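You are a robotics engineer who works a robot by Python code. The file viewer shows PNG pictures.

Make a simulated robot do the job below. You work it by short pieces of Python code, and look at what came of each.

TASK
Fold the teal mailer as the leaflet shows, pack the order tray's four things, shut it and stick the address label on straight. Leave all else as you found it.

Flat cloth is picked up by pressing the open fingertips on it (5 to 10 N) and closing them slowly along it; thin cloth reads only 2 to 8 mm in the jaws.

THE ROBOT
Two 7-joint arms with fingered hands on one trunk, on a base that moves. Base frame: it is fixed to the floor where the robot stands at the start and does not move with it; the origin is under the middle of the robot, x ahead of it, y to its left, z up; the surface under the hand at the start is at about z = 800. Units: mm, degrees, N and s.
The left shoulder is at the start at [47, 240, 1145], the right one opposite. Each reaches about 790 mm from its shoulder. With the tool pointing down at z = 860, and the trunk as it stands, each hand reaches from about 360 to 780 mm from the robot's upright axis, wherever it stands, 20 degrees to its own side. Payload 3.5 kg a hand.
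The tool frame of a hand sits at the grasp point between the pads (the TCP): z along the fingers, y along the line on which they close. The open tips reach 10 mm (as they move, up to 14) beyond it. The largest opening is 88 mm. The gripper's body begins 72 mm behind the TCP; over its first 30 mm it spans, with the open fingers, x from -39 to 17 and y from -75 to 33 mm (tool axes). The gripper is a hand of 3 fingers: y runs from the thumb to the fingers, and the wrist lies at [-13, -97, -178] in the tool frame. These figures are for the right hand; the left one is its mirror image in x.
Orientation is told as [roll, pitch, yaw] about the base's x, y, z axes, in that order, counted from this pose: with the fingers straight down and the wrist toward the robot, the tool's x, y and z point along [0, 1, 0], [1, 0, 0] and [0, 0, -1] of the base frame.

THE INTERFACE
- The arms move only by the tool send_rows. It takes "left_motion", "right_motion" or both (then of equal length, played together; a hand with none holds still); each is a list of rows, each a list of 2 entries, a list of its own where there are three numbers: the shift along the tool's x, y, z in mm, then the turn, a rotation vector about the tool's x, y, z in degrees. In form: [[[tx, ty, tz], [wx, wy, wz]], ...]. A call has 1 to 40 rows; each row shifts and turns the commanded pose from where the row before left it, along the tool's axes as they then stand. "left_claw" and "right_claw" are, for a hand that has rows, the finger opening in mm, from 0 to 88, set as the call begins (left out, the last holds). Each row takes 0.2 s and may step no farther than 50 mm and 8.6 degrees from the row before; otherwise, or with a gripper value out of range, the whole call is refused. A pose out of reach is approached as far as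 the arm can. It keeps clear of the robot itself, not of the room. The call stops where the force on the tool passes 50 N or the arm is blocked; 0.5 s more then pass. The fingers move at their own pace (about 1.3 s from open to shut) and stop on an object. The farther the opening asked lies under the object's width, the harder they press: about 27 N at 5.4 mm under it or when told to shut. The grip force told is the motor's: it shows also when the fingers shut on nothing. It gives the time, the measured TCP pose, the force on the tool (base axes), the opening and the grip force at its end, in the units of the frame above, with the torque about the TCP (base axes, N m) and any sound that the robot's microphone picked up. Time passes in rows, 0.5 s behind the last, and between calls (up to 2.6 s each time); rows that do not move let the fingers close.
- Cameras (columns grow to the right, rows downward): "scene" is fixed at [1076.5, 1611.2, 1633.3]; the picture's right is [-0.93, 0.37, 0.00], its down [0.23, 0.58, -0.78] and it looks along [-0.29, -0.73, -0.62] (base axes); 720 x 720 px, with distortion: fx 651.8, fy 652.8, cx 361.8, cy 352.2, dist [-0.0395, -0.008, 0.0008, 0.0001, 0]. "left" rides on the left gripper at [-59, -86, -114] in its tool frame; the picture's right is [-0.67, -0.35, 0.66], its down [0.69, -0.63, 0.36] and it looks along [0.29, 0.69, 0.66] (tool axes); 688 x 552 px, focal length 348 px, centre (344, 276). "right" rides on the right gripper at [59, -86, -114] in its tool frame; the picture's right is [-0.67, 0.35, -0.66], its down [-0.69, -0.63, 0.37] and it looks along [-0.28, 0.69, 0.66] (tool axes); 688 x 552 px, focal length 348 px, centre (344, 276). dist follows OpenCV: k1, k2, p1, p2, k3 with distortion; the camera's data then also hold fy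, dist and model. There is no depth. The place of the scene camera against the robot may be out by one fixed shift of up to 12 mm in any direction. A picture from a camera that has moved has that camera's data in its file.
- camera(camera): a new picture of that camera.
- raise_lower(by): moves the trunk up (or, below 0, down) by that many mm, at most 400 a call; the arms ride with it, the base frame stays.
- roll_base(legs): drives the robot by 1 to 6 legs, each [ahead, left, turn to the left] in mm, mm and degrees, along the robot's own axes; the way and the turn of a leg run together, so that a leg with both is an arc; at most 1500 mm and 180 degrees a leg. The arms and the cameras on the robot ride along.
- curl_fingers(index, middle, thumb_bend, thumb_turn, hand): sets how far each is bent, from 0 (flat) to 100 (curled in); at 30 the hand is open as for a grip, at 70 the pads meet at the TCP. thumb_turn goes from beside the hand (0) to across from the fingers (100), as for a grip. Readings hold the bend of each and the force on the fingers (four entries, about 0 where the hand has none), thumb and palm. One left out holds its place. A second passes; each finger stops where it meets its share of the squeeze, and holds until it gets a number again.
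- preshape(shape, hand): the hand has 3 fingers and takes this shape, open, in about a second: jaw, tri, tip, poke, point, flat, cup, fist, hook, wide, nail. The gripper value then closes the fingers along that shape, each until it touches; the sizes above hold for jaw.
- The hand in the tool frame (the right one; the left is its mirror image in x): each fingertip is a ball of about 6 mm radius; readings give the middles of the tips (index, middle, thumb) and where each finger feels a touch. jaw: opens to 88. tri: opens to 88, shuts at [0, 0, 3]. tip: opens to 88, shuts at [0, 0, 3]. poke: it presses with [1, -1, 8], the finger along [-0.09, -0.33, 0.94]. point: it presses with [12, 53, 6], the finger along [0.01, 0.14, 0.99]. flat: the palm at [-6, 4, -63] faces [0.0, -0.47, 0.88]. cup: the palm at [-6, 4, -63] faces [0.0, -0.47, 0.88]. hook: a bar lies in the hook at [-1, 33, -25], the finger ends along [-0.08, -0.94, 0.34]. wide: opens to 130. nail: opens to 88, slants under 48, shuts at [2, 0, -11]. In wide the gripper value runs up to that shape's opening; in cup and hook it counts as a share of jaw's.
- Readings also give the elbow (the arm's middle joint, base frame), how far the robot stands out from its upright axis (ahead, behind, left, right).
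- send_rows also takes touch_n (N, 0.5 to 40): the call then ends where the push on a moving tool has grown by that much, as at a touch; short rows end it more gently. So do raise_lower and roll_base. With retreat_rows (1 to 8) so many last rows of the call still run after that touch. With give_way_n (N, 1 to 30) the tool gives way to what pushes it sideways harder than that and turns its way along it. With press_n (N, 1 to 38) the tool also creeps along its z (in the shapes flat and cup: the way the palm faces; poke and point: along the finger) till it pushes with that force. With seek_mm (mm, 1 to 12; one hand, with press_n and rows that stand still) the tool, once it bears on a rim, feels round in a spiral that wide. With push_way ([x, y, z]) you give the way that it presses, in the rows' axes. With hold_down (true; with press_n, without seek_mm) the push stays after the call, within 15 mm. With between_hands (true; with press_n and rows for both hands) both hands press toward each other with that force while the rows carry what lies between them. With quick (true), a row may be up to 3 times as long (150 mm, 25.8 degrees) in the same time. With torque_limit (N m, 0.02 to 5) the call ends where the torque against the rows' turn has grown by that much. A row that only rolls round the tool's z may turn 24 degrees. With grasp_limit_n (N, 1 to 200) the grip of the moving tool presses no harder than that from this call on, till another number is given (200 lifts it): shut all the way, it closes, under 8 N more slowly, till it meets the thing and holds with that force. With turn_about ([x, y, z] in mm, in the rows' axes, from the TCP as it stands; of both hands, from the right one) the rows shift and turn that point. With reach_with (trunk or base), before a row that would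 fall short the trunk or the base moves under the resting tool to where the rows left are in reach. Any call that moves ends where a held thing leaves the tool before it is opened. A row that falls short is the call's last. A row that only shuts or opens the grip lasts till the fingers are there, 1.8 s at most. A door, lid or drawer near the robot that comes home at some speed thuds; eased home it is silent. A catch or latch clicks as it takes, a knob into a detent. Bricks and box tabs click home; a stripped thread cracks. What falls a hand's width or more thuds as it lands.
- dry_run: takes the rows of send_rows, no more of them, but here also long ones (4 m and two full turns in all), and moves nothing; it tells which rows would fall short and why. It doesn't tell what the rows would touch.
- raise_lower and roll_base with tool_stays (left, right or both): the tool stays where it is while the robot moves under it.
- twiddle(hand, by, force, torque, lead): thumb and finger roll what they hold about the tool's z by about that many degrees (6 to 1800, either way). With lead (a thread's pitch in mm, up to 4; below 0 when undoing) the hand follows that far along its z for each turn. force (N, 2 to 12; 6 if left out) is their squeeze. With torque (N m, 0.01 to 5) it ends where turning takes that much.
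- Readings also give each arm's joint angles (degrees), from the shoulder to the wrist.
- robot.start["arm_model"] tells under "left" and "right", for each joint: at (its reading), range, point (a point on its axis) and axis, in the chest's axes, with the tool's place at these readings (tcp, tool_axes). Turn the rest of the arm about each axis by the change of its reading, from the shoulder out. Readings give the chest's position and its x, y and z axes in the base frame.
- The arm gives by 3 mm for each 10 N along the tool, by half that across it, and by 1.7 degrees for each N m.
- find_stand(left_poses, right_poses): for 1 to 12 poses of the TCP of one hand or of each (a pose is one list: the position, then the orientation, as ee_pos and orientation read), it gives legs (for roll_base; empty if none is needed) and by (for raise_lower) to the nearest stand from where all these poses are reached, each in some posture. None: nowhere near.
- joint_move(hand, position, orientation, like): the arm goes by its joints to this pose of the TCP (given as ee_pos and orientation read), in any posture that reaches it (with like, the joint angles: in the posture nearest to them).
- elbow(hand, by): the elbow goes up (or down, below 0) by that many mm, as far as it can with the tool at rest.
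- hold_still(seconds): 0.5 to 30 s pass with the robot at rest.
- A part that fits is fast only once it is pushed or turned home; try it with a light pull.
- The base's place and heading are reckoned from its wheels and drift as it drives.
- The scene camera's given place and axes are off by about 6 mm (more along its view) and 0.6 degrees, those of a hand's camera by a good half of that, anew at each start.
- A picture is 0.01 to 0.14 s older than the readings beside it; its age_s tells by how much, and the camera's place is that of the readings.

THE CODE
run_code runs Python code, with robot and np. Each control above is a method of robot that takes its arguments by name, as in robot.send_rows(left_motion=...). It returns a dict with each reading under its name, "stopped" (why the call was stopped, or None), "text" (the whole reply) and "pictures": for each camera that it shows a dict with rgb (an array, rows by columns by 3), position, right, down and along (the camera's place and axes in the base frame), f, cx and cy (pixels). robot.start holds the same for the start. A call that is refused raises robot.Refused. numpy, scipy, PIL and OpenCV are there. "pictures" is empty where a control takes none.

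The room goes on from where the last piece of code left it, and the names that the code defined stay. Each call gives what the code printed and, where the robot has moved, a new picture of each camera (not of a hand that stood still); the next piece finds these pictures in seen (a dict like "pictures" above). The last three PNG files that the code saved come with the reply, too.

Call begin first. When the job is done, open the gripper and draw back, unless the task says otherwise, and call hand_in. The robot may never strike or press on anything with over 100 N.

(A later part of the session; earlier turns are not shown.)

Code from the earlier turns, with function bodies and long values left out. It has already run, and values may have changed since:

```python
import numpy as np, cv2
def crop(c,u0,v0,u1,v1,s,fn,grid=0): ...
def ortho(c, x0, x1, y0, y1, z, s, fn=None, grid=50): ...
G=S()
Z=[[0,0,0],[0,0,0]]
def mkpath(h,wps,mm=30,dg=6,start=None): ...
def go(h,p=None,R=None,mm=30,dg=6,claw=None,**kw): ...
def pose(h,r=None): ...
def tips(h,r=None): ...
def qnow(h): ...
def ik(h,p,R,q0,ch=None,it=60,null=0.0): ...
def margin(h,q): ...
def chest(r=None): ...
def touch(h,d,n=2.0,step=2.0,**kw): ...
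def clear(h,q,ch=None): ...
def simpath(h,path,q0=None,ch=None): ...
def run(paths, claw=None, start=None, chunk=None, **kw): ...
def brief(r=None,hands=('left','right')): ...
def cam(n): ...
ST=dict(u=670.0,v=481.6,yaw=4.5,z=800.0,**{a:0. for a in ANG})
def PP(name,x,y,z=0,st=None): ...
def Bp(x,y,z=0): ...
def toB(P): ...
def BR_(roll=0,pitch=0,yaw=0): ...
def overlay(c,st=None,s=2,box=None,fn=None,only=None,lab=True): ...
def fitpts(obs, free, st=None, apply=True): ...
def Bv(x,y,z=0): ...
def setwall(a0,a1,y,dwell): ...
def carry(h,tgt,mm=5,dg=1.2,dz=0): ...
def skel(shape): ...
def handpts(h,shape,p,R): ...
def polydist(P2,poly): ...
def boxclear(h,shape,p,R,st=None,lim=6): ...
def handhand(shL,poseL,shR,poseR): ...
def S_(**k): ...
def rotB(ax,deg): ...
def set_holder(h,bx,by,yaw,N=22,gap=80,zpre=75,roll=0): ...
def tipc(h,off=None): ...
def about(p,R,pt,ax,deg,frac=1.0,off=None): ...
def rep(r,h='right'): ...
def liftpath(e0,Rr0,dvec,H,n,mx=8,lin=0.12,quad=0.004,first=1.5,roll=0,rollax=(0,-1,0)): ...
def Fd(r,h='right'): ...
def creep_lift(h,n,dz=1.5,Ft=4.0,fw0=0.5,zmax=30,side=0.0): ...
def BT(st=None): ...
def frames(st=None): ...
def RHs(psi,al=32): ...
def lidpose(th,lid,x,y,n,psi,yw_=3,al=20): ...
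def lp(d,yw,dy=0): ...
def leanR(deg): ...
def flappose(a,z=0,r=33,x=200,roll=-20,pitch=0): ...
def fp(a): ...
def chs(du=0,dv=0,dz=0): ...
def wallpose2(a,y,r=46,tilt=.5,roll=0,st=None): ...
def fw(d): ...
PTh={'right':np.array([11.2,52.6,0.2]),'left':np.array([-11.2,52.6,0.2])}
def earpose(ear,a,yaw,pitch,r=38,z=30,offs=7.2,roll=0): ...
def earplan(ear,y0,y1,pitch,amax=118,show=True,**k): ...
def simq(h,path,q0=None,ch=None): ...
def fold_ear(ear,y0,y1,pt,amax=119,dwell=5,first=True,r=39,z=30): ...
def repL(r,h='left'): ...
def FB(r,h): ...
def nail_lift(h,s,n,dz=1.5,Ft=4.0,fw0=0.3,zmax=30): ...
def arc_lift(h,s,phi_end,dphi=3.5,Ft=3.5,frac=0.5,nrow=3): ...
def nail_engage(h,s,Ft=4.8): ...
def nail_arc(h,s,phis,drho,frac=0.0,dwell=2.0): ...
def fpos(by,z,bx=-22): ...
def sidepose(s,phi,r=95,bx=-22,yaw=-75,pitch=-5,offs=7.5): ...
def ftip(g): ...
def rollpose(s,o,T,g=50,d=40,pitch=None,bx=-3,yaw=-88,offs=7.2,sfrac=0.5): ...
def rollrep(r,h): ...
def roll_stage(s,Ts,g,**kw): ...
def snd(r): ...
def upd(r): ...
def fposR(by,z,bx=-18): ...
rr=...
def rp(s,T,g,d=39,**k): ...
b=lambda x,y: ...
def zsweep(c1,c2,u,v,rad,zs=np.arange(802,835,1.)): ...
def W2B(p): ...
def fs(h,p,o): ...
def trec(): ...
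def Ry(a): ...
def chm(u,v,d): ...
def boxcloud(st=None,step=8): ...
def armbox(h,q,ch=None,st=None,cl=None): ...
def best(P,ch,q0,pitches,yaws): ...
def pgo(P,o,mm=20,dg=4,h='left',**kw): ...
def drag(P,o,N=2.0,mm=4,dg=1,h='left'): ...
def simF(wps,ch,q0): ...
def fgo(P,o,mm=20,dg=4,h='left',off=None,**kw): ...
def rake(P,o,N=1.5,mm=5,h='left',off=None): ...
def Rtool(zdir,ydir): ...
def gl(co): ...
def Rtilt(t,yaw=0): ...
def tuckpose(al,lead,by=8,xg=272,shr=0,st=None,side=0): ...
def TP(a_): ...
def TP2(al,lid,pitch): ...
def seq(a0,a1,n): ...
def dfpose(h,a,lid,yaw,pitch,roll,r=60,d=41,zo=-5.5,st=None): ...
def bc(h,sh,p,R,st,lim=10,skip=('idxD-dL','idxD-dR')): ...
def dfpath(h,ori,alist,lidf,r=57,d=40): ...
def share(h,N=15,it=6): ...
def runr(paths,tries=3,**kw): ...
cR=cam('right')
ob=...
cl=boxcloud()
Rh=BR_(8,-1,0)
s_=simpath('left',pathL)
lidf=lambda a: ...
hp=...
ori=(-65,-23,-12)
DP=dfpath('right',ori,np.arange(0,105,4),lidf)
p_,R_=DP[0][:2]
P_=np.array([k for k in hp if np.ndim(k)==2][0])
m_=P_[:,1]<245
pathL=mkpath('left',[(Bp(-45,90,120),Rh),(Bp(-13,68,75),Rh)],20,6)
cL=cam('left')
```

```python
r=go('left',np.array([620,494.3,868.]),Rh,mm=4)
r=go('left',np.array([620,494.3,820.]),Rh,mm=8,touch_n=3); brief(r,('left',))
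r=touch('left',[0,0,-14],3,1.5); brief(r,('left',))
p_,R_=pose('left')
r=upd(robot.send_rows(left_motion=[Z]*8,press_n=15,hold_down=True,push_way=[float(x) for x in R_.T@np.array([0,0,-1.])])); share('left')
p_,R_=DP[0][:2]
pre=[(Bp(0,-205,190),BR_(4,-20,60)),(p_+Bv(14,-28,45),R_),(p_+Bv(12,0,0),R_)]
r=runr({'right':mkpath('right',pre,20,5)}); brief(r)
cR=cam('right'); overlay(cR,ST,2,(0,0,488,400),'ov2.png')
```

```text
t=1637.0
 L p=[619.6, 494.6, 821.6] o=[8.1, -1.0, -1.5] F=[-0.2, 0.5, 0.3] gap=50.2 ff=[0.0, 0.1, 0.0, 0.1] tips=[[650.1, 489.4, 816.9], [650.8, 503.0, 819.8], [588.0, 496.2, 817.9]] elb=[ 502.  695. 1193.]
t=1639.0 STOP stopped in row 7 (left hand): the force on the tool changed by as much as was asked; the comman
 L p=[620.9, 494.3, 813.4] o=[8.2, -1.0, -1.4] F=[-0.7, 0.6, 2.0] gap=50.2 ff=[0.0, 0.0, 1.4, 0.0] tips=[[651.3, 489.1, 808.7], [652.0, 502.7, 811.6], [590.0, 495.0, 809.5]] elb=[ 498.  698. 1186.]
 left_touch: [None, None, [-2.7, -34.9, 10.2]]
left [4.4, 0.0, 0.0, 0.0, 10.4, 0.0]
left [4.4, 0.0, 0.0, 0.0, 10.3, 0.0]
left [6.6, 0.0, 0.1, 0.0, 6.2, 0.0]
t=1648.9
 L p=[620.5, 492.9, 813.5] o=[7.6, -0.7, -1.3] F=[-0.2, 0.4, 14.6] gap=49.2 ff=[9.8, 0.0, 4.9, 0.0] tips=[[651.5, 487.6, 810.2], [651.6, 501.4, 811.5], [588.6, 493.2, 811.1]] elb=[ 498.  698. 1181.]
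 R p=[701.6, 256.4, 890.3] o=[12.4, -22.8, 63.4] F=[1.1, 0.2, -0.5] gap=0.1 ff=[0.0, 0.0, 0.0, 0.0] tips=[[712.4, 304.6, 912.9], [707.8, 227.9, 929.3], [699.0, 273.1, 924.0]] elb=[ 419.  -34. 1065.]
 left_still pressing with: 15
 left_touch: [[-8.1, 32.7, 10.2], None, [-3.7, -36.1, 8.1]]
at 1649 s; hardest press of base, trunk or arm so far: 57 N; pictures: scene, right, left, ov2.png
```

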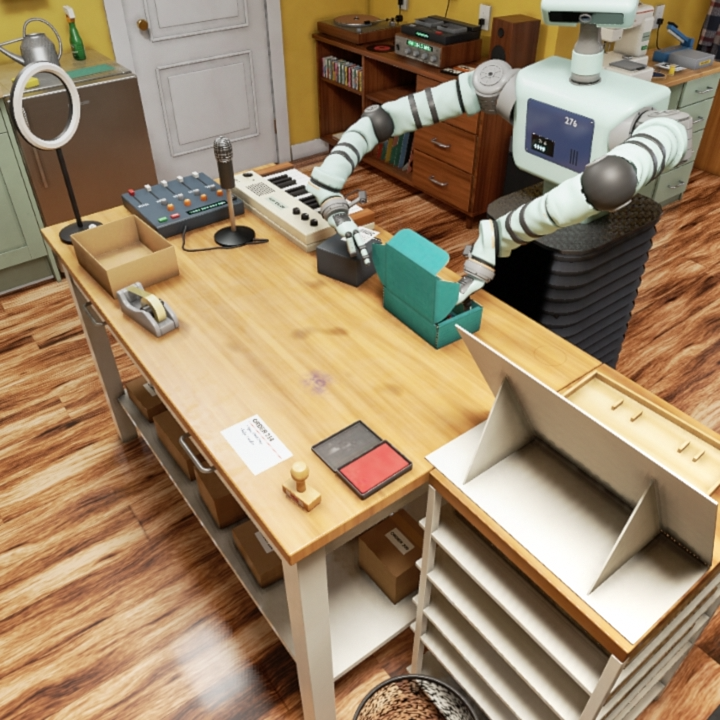

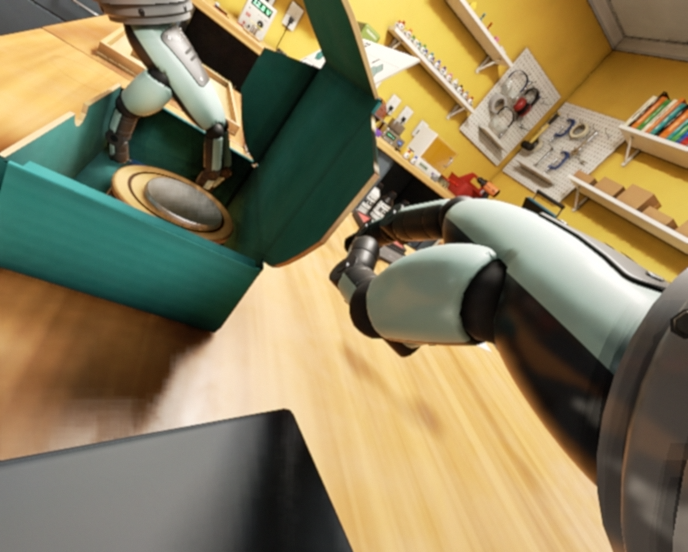

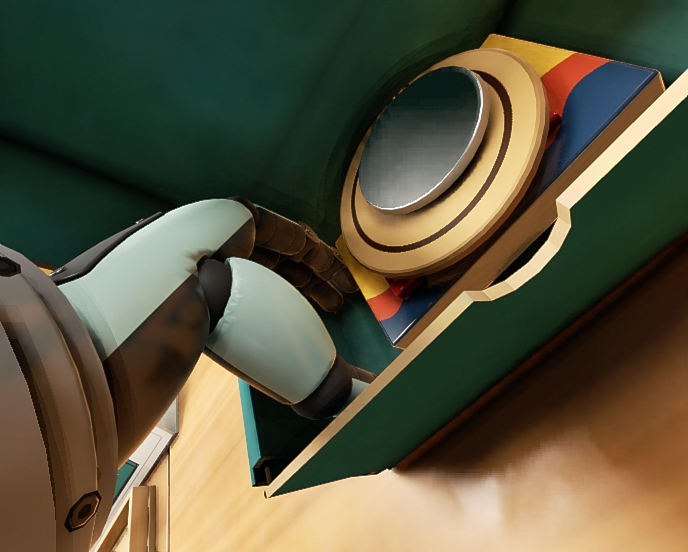

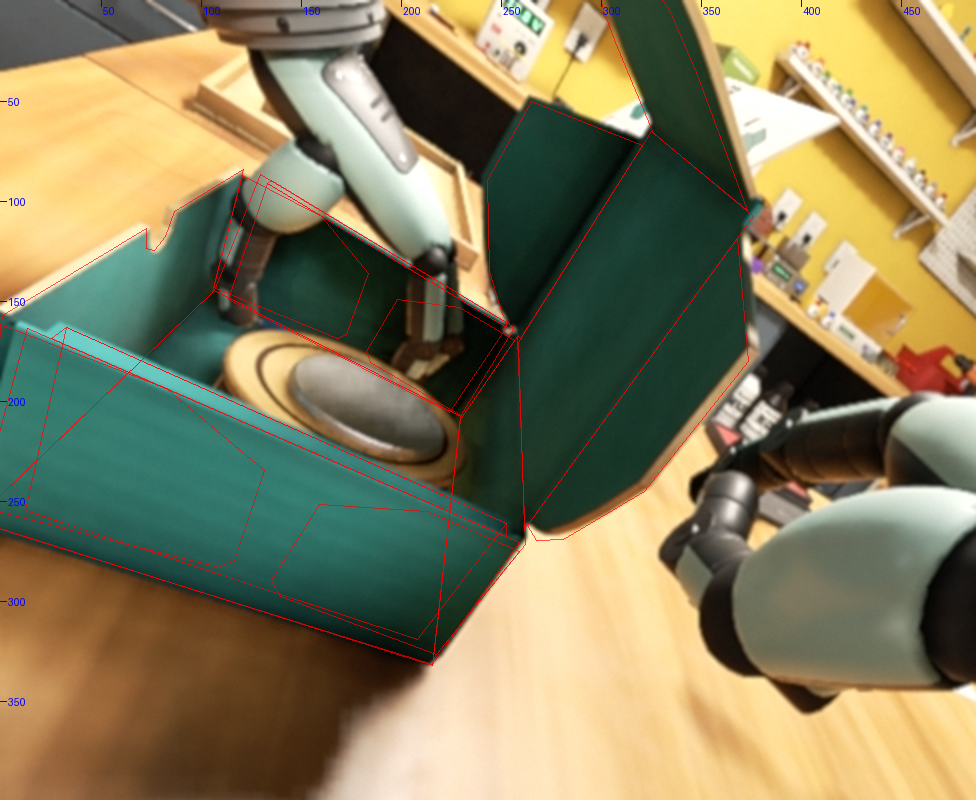

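```python
PL=[d[:2] for d in DP]
r=runr({'right':mkpath('right',[PL[0]],4,2)+PL[1:12]}); brief(r)
cR=cam('right'); overlay(cR,DP[11][2],2,(0,0,488,400),'ov2.png')
```

```text
t=1652.4
 L p=[619.8, 491.9, 813.6] o=[7.7, -0.5, -1.2] F=[-1.7, -1.1, 15.3] gap=50.6 ff=[9.0, 0.0, 6.7, 0.0] tips=[[650.8, 486.7, 810.2], [648.8, 500.8, 811.7], [588.1, 494.0, 810.6]] elb=[ 498.  698. 1181.]
 R p=[650.4, 257.9, 890.7] o=[11.7, -23.3, 63.4] F=[2.9, -2.7, -0.2] gap=80.8 ff=[2.8, 0.1, 0.0, 0.0] tips=[[662.1, 305.4, 912.0], [655.8, 229.2, 929.7], [647.4, 274.5, 924.4]] elb=[ 392.  -68. 1068.]
 left_still pressing with: 15
 left_touch: [[-8.5, 32.8, 9.8], None, [-2.7, -36.6, 10.0]]
 right_touch: [[15.4, 54.1, 4.1], None, None]
at 1652 s; hardest press of base, trunk or arm so far: 57 N; pictures: scene, right, ov2.png
```

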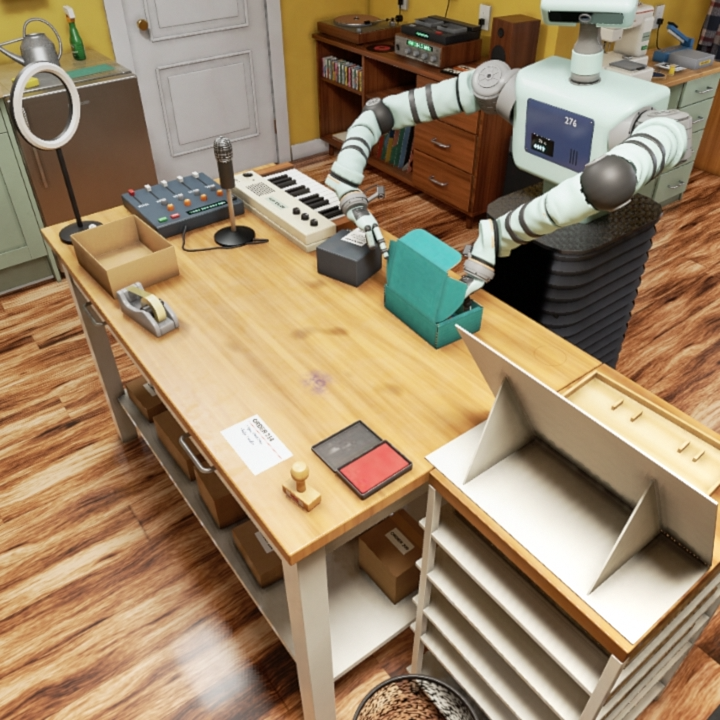

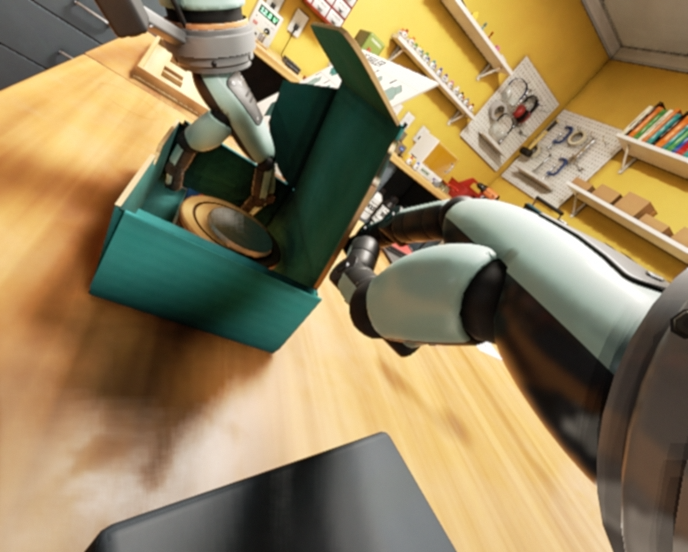

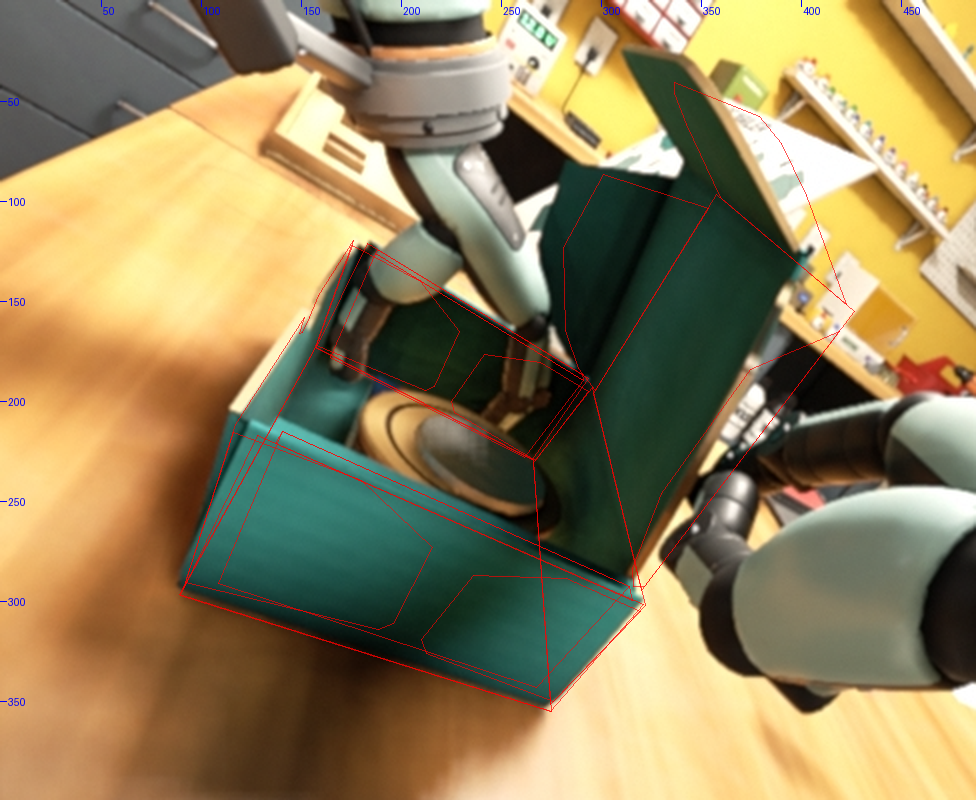

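```python
r=runr({'right':PL[12:]+[PL[-1]]*2}); brief(r,('right',))
cR=cam('right'); overlay(cR,DP[-1][2],2,(0,0,488,400),'ov.png')
p_,R_=pose('right')
r=runr({'right':mkpath('right',[(p_+Bv(0,-45,0),R_),(p_+Bv(-25,-75,45),R_)],10,5)})
ST.update(dR=70,lid=5)
cR=cam('right'); overlay(cR,ST,2,(0,0,488,400),'ov2.png')
```

```text
t=1656.3
 R p=[641.3, 297.0, 893.1] o=[12.3, -23.7, 63.5] F=[0.6, -13.8, 3.8] gap=80.8 ff=[13.4, 0.0, 0.8, 0.0] tips=[[649.9, 340.0, 912.1], [647.1, 267.9, 931.8], [638.7, 314.1, 925.9]] elb=[ 408.  -57. 1068.]
 left_mean force: [-2.46, 5.07, 16.27]
 left_still pressing with: 15
 left_touch: [[-5.0, 30.8, 8.6], None, [-1.3, -33.8, 8.8]]
 right_mean force: [3.78, -11.61, 4.37]
 right_touch: [[14.5, 50.5, 6.4], None, [20.5, 8.2, -19.1]]
at 1659 s; hardest press of base, trunk or arm so far: 57 N; pictures: scene, right, left, ov.png, ov2.png
```

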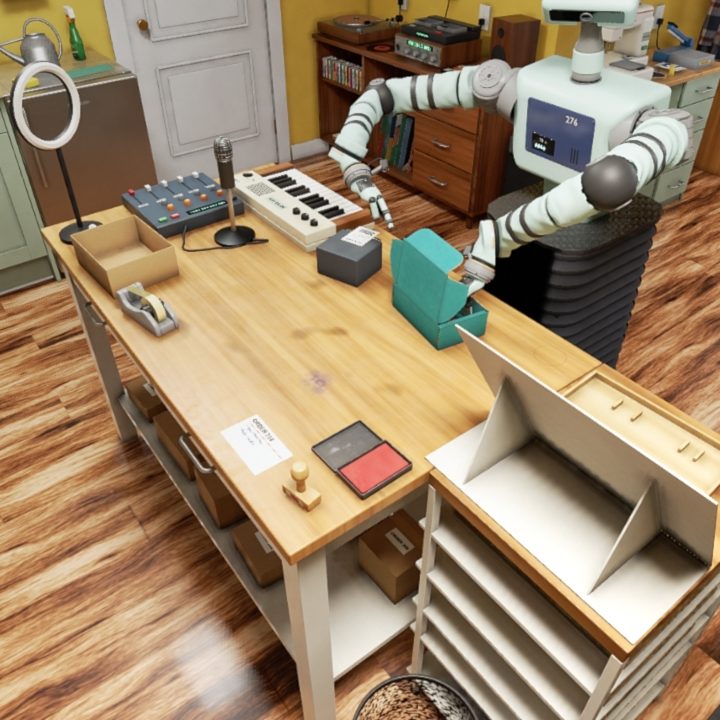

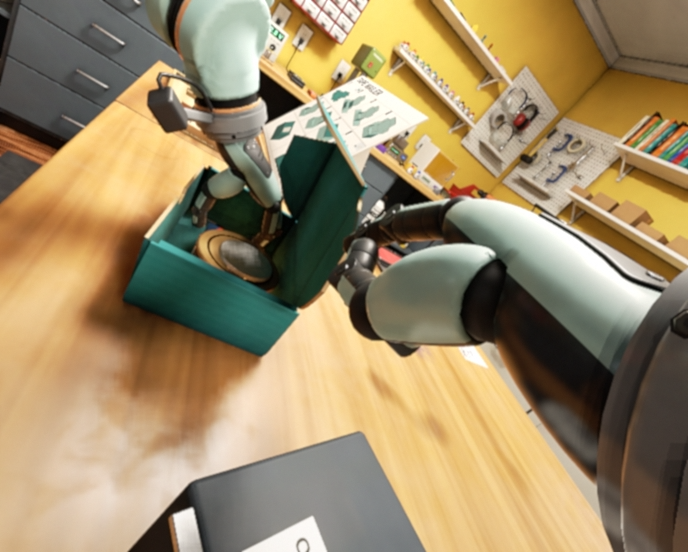

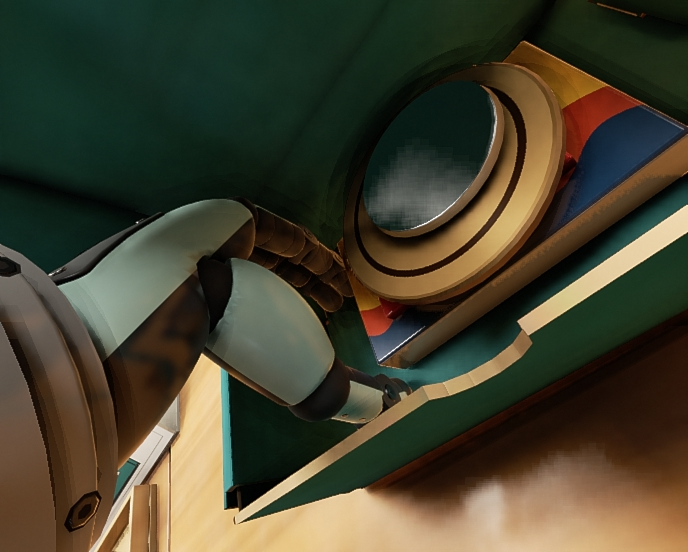

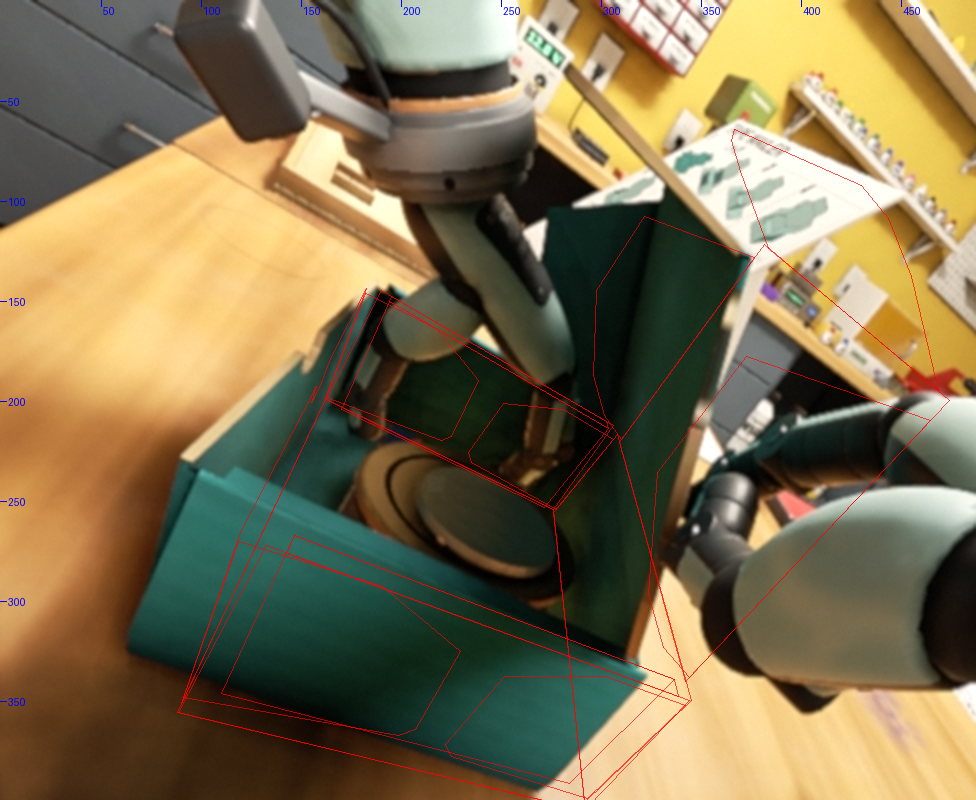

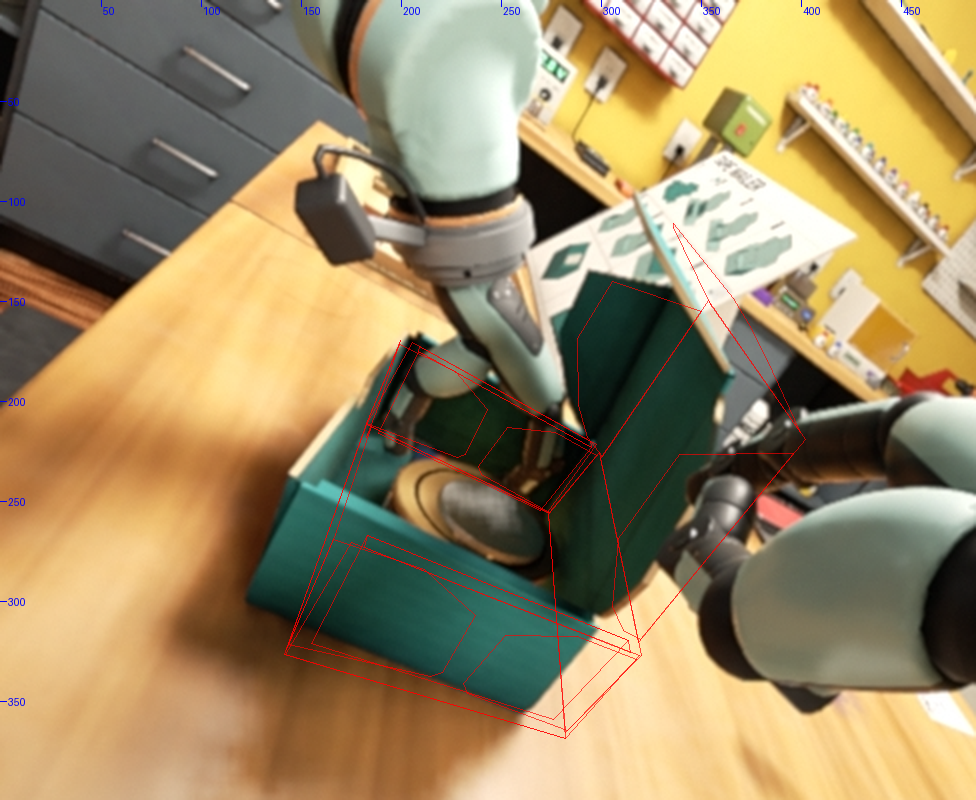

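```python
print(G.snd[-2:])
c=cam('scene'); crop(c,370,210,510,360,6,'c2.png')
crop(cR,110,80,400,370,3.5,'c1.png')
```

```text
[(974.8, 'click, click'), (1058.3, 'click, click')]
at 1659 s; hardest press of base, trunk or arm so far: 57 N; pictures: c2.png, c1.png
```

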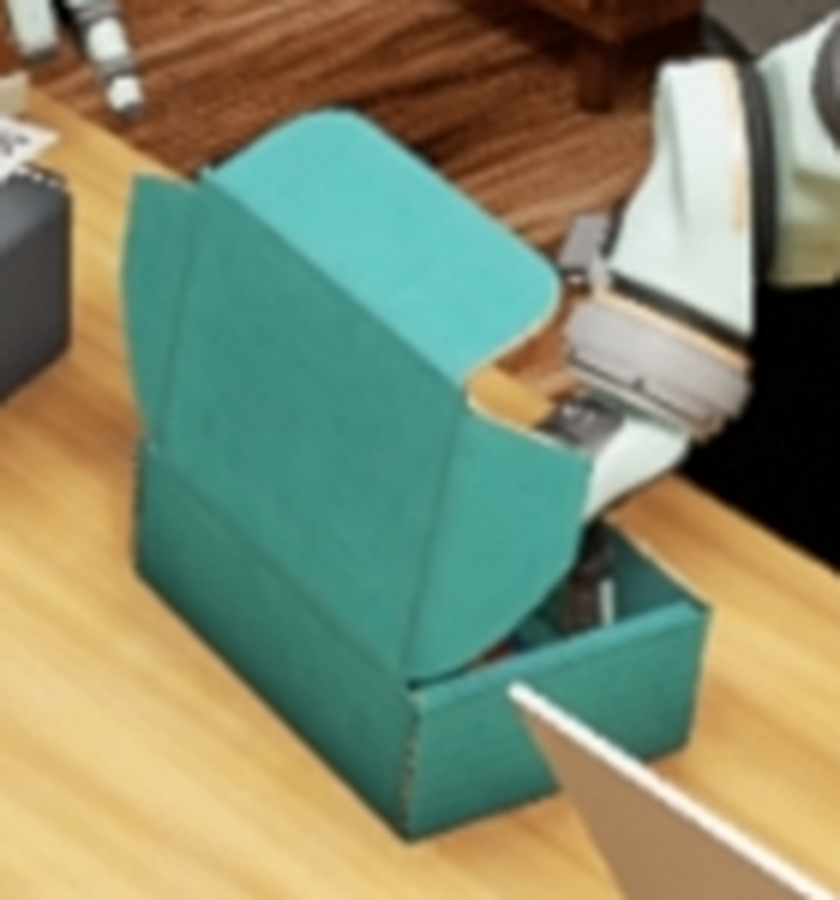

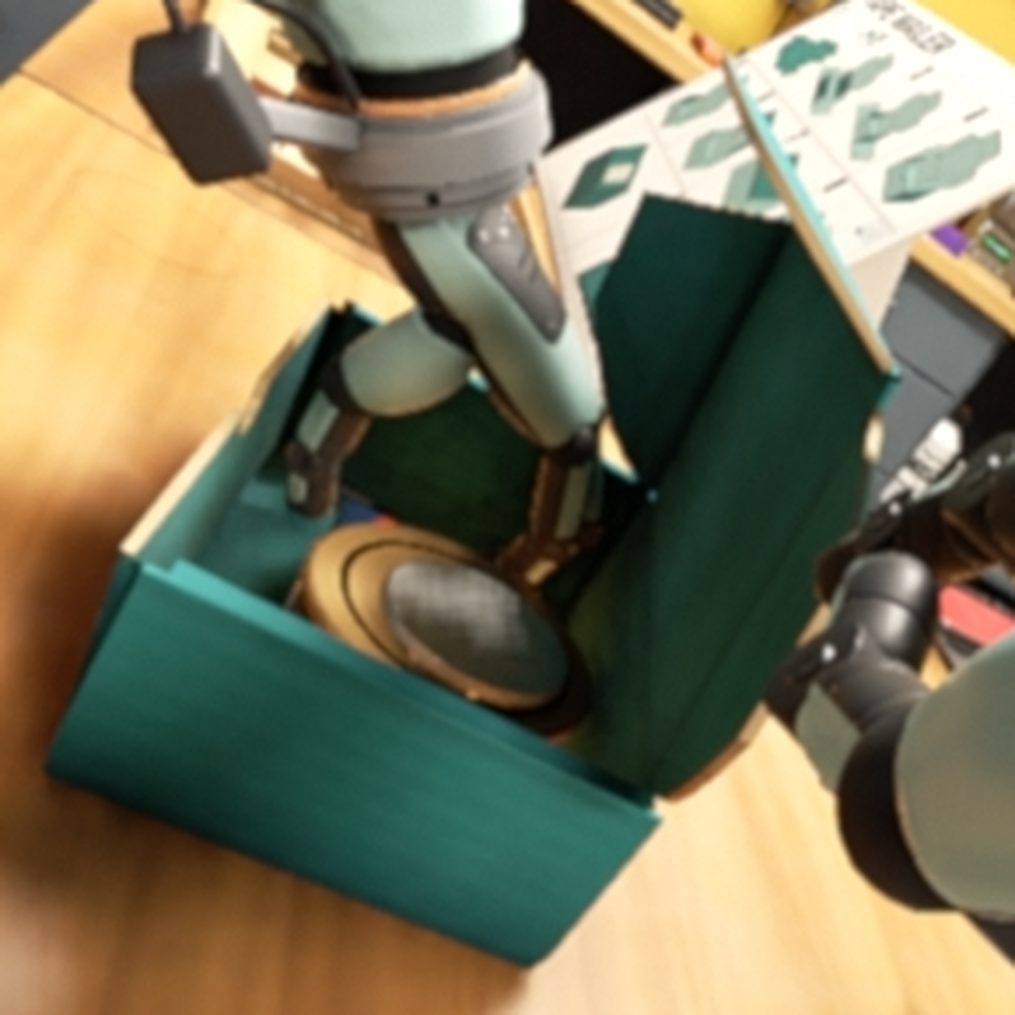

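```python
cL=cam('left')
def cp(x,y,x0,y0,s): return (x0+x/s,y0+y/s)
ob=[(cR,'base',-60.5,-94,*cp(47,772,110,80,3.5)),(cR,'base',60.5,-94,*cp(530,967,110,80,3.5)),(cR,'F',-118.4,-91.2,*cp(127,552,110,80,3.5)),(cR,'F',-118.4,91.2,*cp(333,308,110,80,3.5)),(cR,'dL',209.5,132.3,*cp(642,195,110,80,3.5)),(cR,'lid',232.5,-82.7,*cp(897,375,110,80,3.5)),
 (cL,'F',-118.4,91.2,236,521),(cL,'base',-60.5,91,367,488),
 (c,'base',60.5,94,*cp(410,840,370,210,6)),(c,'base',60.5,-94,*cp(138,568,370,210,6)),(c,'base',-60.5,94,*cp(688,748,370,210,6)),(c,'lid',232.5,82.7,*cp(465,385,370,210,6)),(c,'lid',232.5,-82.7,*cp(203,172,370,210,6)),(c,'dR',209.5,-132.3,*cp(135,175,370,210,6)),(c,'dL',209.5,132.3,*cp(590,455,370,210,6))]
print(fitpts(ob,['u','v','yaw','lid','dL','dR','F'],apply=True)); cl=boxcloud()
overlay(cR,ST,3,(100,60,420,380),'ov.png'); overlay(c,ST,5,(370,210,510,360),'ov2.png')
```

```text
{'u': 621.2, 'v': 438.1, 'yaw': -7.4, 'lid': 12.3, 'dL': 75.6, 'dR': 10.3, 'F': 85.7} res [-2.9 -0.3  0.8  0.6 -1.1  1.6 -2.9 -4.  -1.5  1.4 -1.3  6.4 -2.  -1.1
 -1.2 -0.3  1.3  1.3 -1.4  1.5  1.6 -0.9  2.   1.7 -0.7  0.7  0.   0.
  1.7  0.4]
{'u': 621.2, 'v': 438.1, 'yaw': -7.4, 'lid': 12.3, 'dL': 75.6, 'dR': 10.3, 'F': 85.7}
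at 1659 s; hardest press of base, trunk or arm so far: 57 N; pictures: ov.png, ov2.png
```

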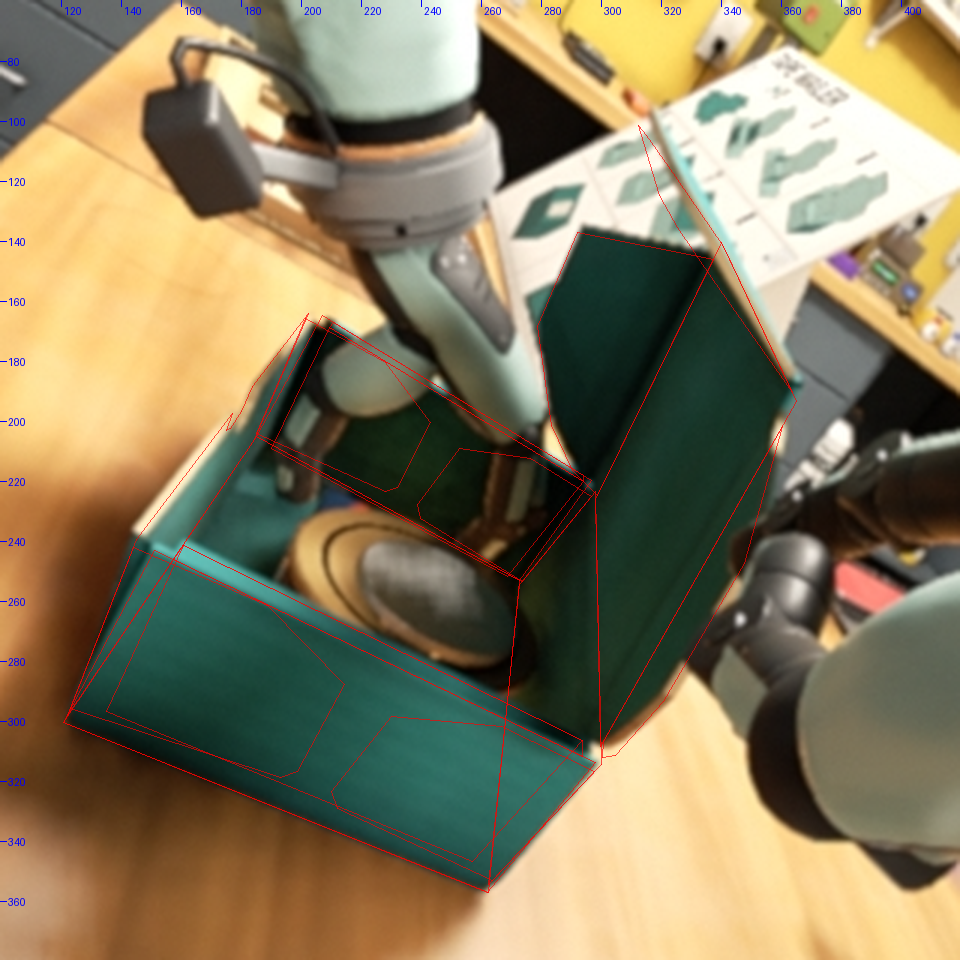

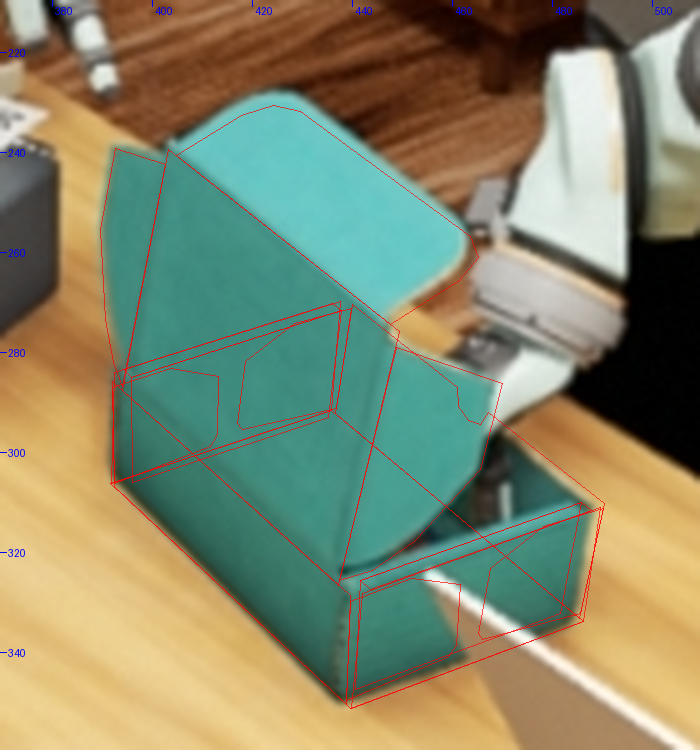

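```python
ST['tuck']=58
def lidpush(lid,ori,r=82,by=-55):
    st=S_(lid=lid); P=PP('lid',117.5+r,by,2.3+5.5,st); R=BR_(*ori); return P-R@PTh['right'],R,st
for ori in ((0,-45,40),(0,-55,40),(0,-50,55)):
    q=qnow('right')
    for lid_ in (25,12,-10,-30):
        p_,R_,st_=lidpush(lid_,ori); q,e1,e2=ik('right',p_,R_,q,chest(),it=100)
        print(ori,lid_,boxclear('right','point',p_,R_,S_(lid=min(lid_,12)),10),handhand('jaw50',pose('left'),'point',(p_,R_)),round(e1,1),round(margin('right',q)),clear('right',q,chest()),armbox('right',q,chest(),st_))
```

```text
(0, -45, 40) 25  cam/thB:61 0.0 23 (71, 'flange', 'printer') (49, 'palm')
(0, -45, 40) 12 idxD-lid:1i idxM-lid:8i cam/cam:65 0.0 25 (66, 'flange', 'printer') (51, 'palm')
(0, -45, 40) -10 idxD-lid:1i cam/cam:57 0.0 31 (51, 'fore', 'printer') (54, 'palm')
(0, -45, 40) -30 idxD-lid:1i cam/cam:59 0.0 37 (31, 'fore', 'printer') (46, 'cam')
(0, -55, 40) 25  cam/thM:63 0.0 30 (57, 'cam', 'table') (51, 'palm')
(0, -55, 40) 12 idxD-lid:1i idxM-lid:9i cam/cam:65 0.0 32 (49, 'fore', 'printer') (53, 'palm')
(0, -55, 40) -10 idxD-lid:1i cam/cam:59 0.0 37 (24, 'fore', 'printer') (37, 'cam')
(0, -55, 40) -30 idxD-lid:1i midM-dR:6i midD-dR:6i midP-dR:7i cam/cam:64 0.0 44 (1, 'fore', 'printer') (21, 'cam')
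(0, -50, 55) 25  cam/thM:76 0.0 33 (24, 'wrist', 'printer') (30, 'palm')
(0, -50, 55) 12 idxD-lid:1i idxM-lid:6i midP-dR:4i midM-dR:5i cam/thM:90 0.0 35 (16, 'wrist', 'printer') (32, 'palm')
(0, -50, 55) -10 idxD-lid:1i idxM-lid:9i midP-dR:2i midM-dR:2i midD-dR:6i cam/cam:100 0.0 41 (4, 'wrist', 'printer') (33, 'palm')
(0, -50, 55) -30 idxD-lid:1i midM-dR:-4i midD-dR:-4i midP-dR:-1i cam/cam:107 0.0 49 (-6, 'wrist', 'printer') (27, 'palm')
at 1659 s; hardest press of base, trunk or arm so far: 57 N; pictures: none, as the robot has not moved
```

```python
ori2=(0,-40,38)
p_,R_,_=lidpush(24,ori2)
path=mkpath('right',[(p_+Bv(-30,-60,30),R_),(p_+Bv(-8,0,0),R_)],20,5)
print([boxclear('right','point',pp,RR,ST,6) for pp,RR in path if boxclear('right','point',pp,RR,ST,6)],simpath('right',path))
r=runr({'right':path})
arc=[lidpush(l_,ori2)[:2] for l_ in np.arange(22,-27,-3)]
r=runr({'right':arc+[arc[-1]]*8},touch_n=8); brief(r)
c=cam('scene'); overlay(c,S_(lid=-26),5,(350,190,510,360),'ov2.png')
r=runr({'right':[lidpush(l_,ori2)[:2] for l_ in np.arange(-20,23,6)]})
cR=cam('right'); overlay(cR,S_(lid=-5),2,None,'ov.png')
```

```text
[] {'clear': (80, 'flange', 'printer'), 'err': 0.1, 'margin': 8, 'elbow_z': 1104, 'q': array([  85.,   48., -112.,  124.,  129.,   81.,  -83.])}
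t=1669.1
 L p=[619.7, 494.7, 812.9] o=[7.7, -0.8, -1.2] F=[1.0, 1.4, 15.1] gap=47.3 ff=[10.7, 0.1, 4.6, 0.0] tips=[[649.5, 490.5, 809.3], [651.5, 503.4, 811.3], [589.6, 496.5, 811.4]] elb=[ 500.  698. 1180.]
 R p=[680.2, 341.1, 900.1] o=[-0.5, -40.3, 31.3] F=[-2.5, 1.0, 0.6] gap=80.8 ff=[2.2, 0.1, 0.0, 0.0] tips=[[709.0, 372.3, 934.6], [654.0, 316.1, 932.7], [677.5, 357.1, 933.4]] elb=[ 477.    9. 1147.]
 left_mean force: [-0.89, 1.25, 15.09]
 left_still pressing with: 15
 left_touch: [[-6.0, 32.0, 10.3], None, [-2.4, -34.8, 9.1]]
 right_mean force: [-2.34, 0.31, 0.7]
 right_touch: [[8.2, 57.2, 4.6], None, None]
at 1671 s; hardest press of base, trunk or arm so far: 57 N; pictures: scene, right, ov2.png, ov.png
```

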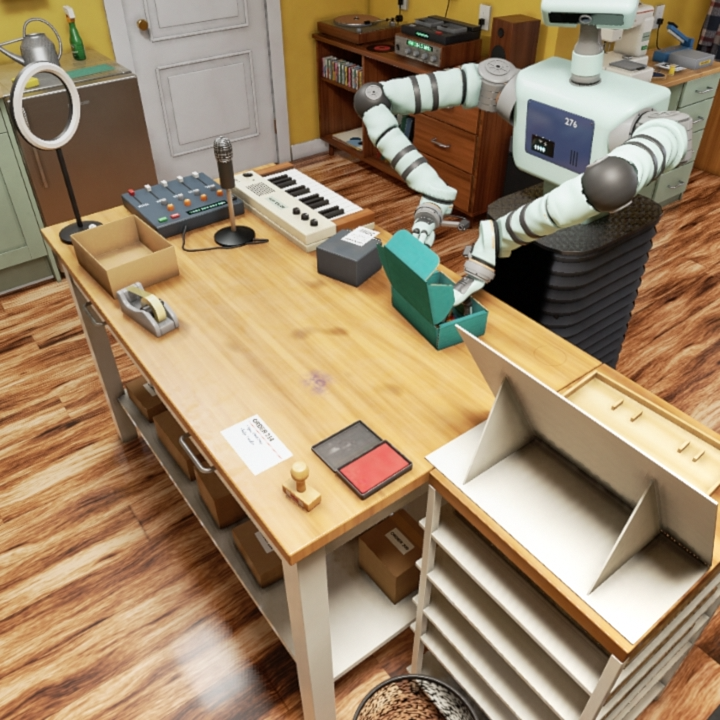

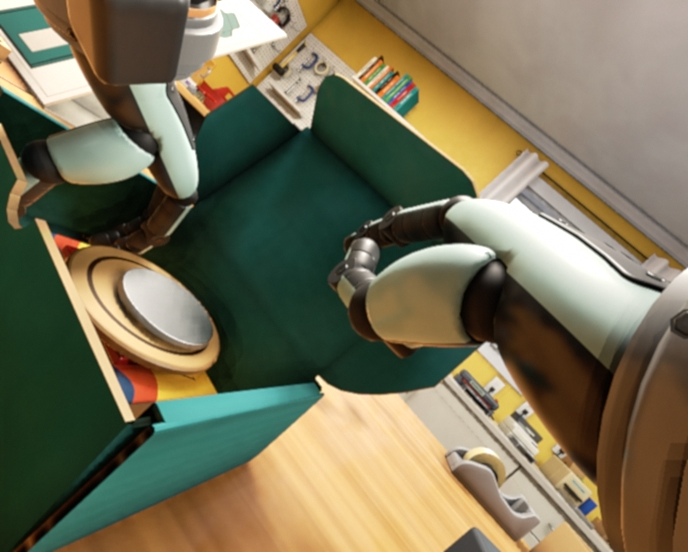

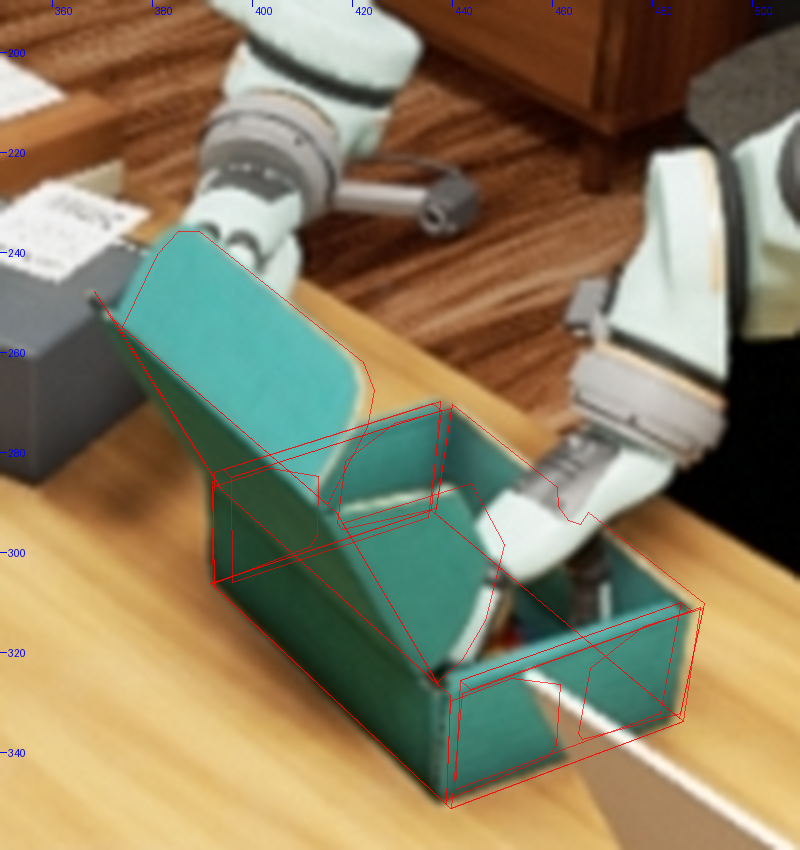

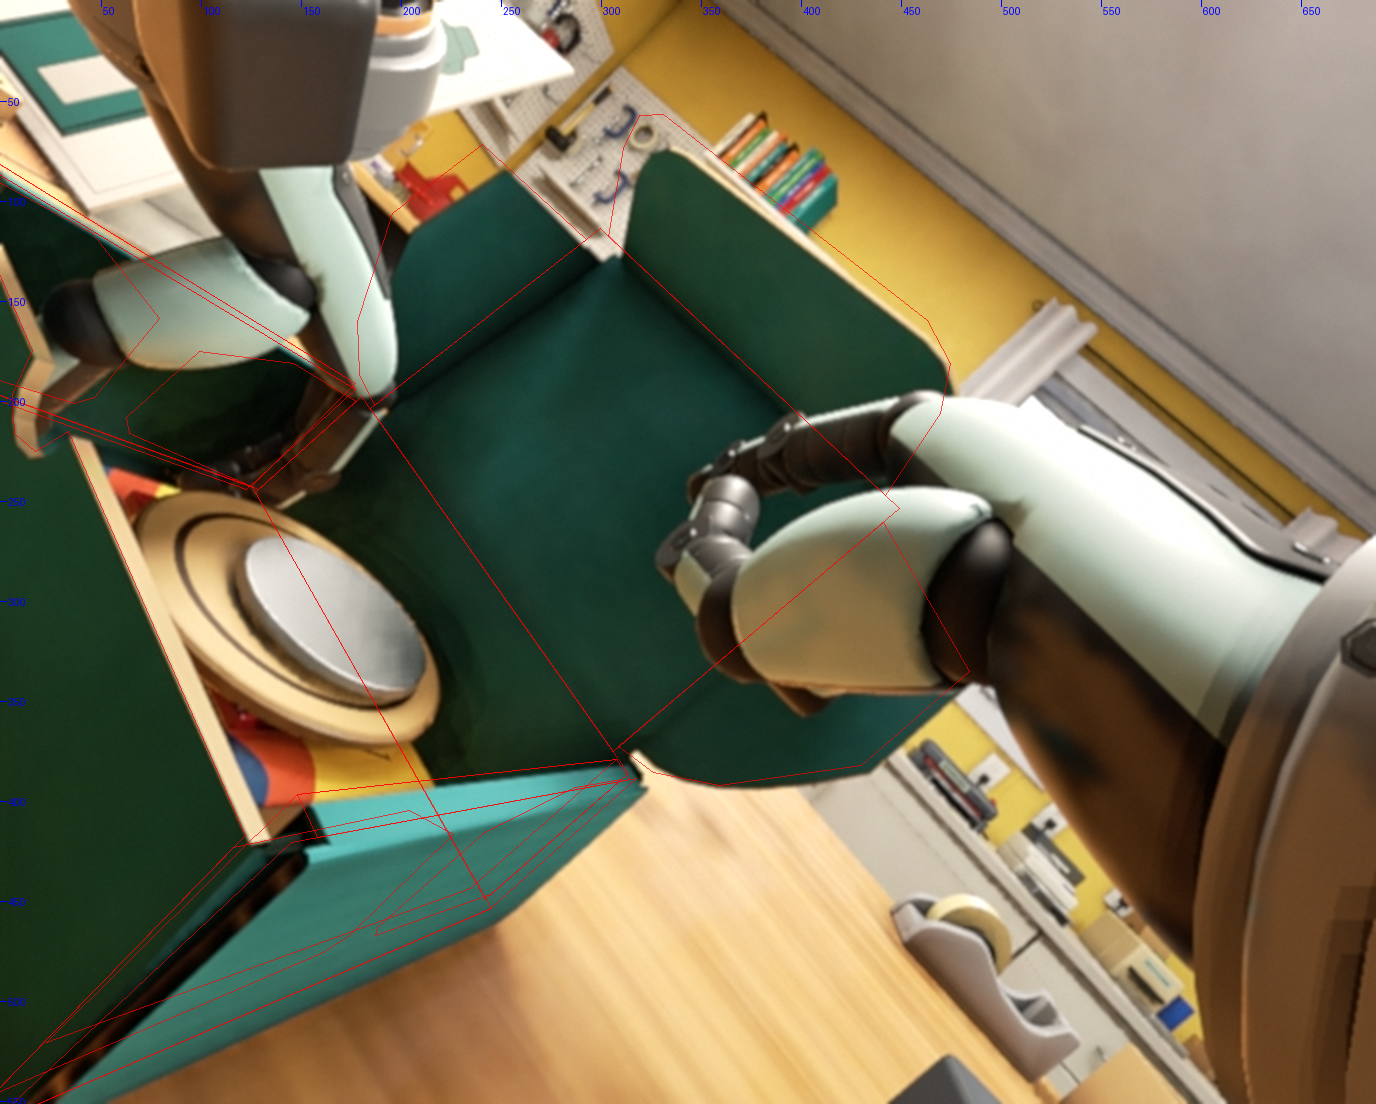

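```python
c=cam('scene')
ob=[(cR,'lid',232.5,82.7,308,127.5),(cR,'dL',209.5,132.3,254.5,84.5),(cR,'dR',170.7,-132.3,436,386),(cR,'dR',209.5,-132.3,483,342),(cR,'base',60.5,-94,250,462),(cR,'F',-118.4,-91.2,128,420),(cR,'F',-118.4,-11.4,38,217),(cL,'F',-118.4,91.2,236,521),(cL,'base',-60.5,91,367,488)]
print(fitpts(ob,['u','v','yaw','lid','dL','dR'],apply=True)); cl=boxcloud()
lidf=lambda a: np.interp(a,[ST['dR'],35,70,100],[ST['lid'],-3,-4,-4])
ori=(-65,-23,-12); DP=dfpath('right',ori,np.arange(round(ST['dR']),105,4),lidf); p_,R_=DP[0][:2]
pre=[(Bp(-15,-200,170),BR_(4,-25,55)),(p_+Bv(14,-40,35),R_),(p_+Bv(12,0,0),R_)]
path=mkpath('right',pre,20,5); print(simpath('right',path+[d[:2] for d in DP]),[boxclear('right','point',pp,RR,ST,6) for pp,RR in path if boxclear('right','point',pp,RR,ST,6)])
r=runr({'right':path}); brief(r)
cR=cam('right'); overlay(cR,ST,2,(0,0,488,400),'ov2.png')
```

```text
{'u': 621.1, 'v': 436.4, 'yaw': -7.3, 'lid': -12.1, 'dL': 75.3, 'dR': 7.8} res [-2.8  1.   1.1 -1.9 -3.2 -0.5 -0.3 -0.2 -3.2 -5.8 -2.   3.1 -2.3  1.7
  0.9 -3.3  1.6 -2.1]
{'u': 621.1, 'v': 436.4, 'yaw': -7.3, 'lid': -12.1, 'dL': 75.3, 'dR': 7.8}
{'clear': (44, 'flange', 'printer'), 'err': 0.1, 'margin': 5, 'elbow_z': 1110, 'q': array([ 77.,  64., -90., 105., 145., -10., -51.])} []
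t=1676.9
 L p=[619.7, 494.4, 812.9] o=[7.8, -0.8, -1.2] F=[-1.2, 1.0, 15.1] gap=47.7 ff=[10.3, 0.1, 4.5, 0.0] tips=[[649.4, 490.2, 809.3], [651.4, 503.1, 811.3], [589.5, 496.2, 811.4]] elb=[ 499.  698. 1181.]
 R p=[681.0, 255.4, 887.6] o=[12.2, -23.1, 57.3] F=[0.5, 0.4, -0.1] gap=0.0 ff=[0.0, 0.1, 0.1, 0.0] tips=[[697.5, 302.4, 910.9], [683.8, 226.2, 926.6], [680.4, 272.9, 920.2]] elb=[ 409.  -62. 1080.]
 left_still pressing with: 15
 left_touch: [[-6.6, 32.2, 10.2], None, [-1.9, -34.2, 8.5]]
at 1677 s; hardest press of base, trunk or arm so far: 57 N; pictures: scene, right, ov2.png
```

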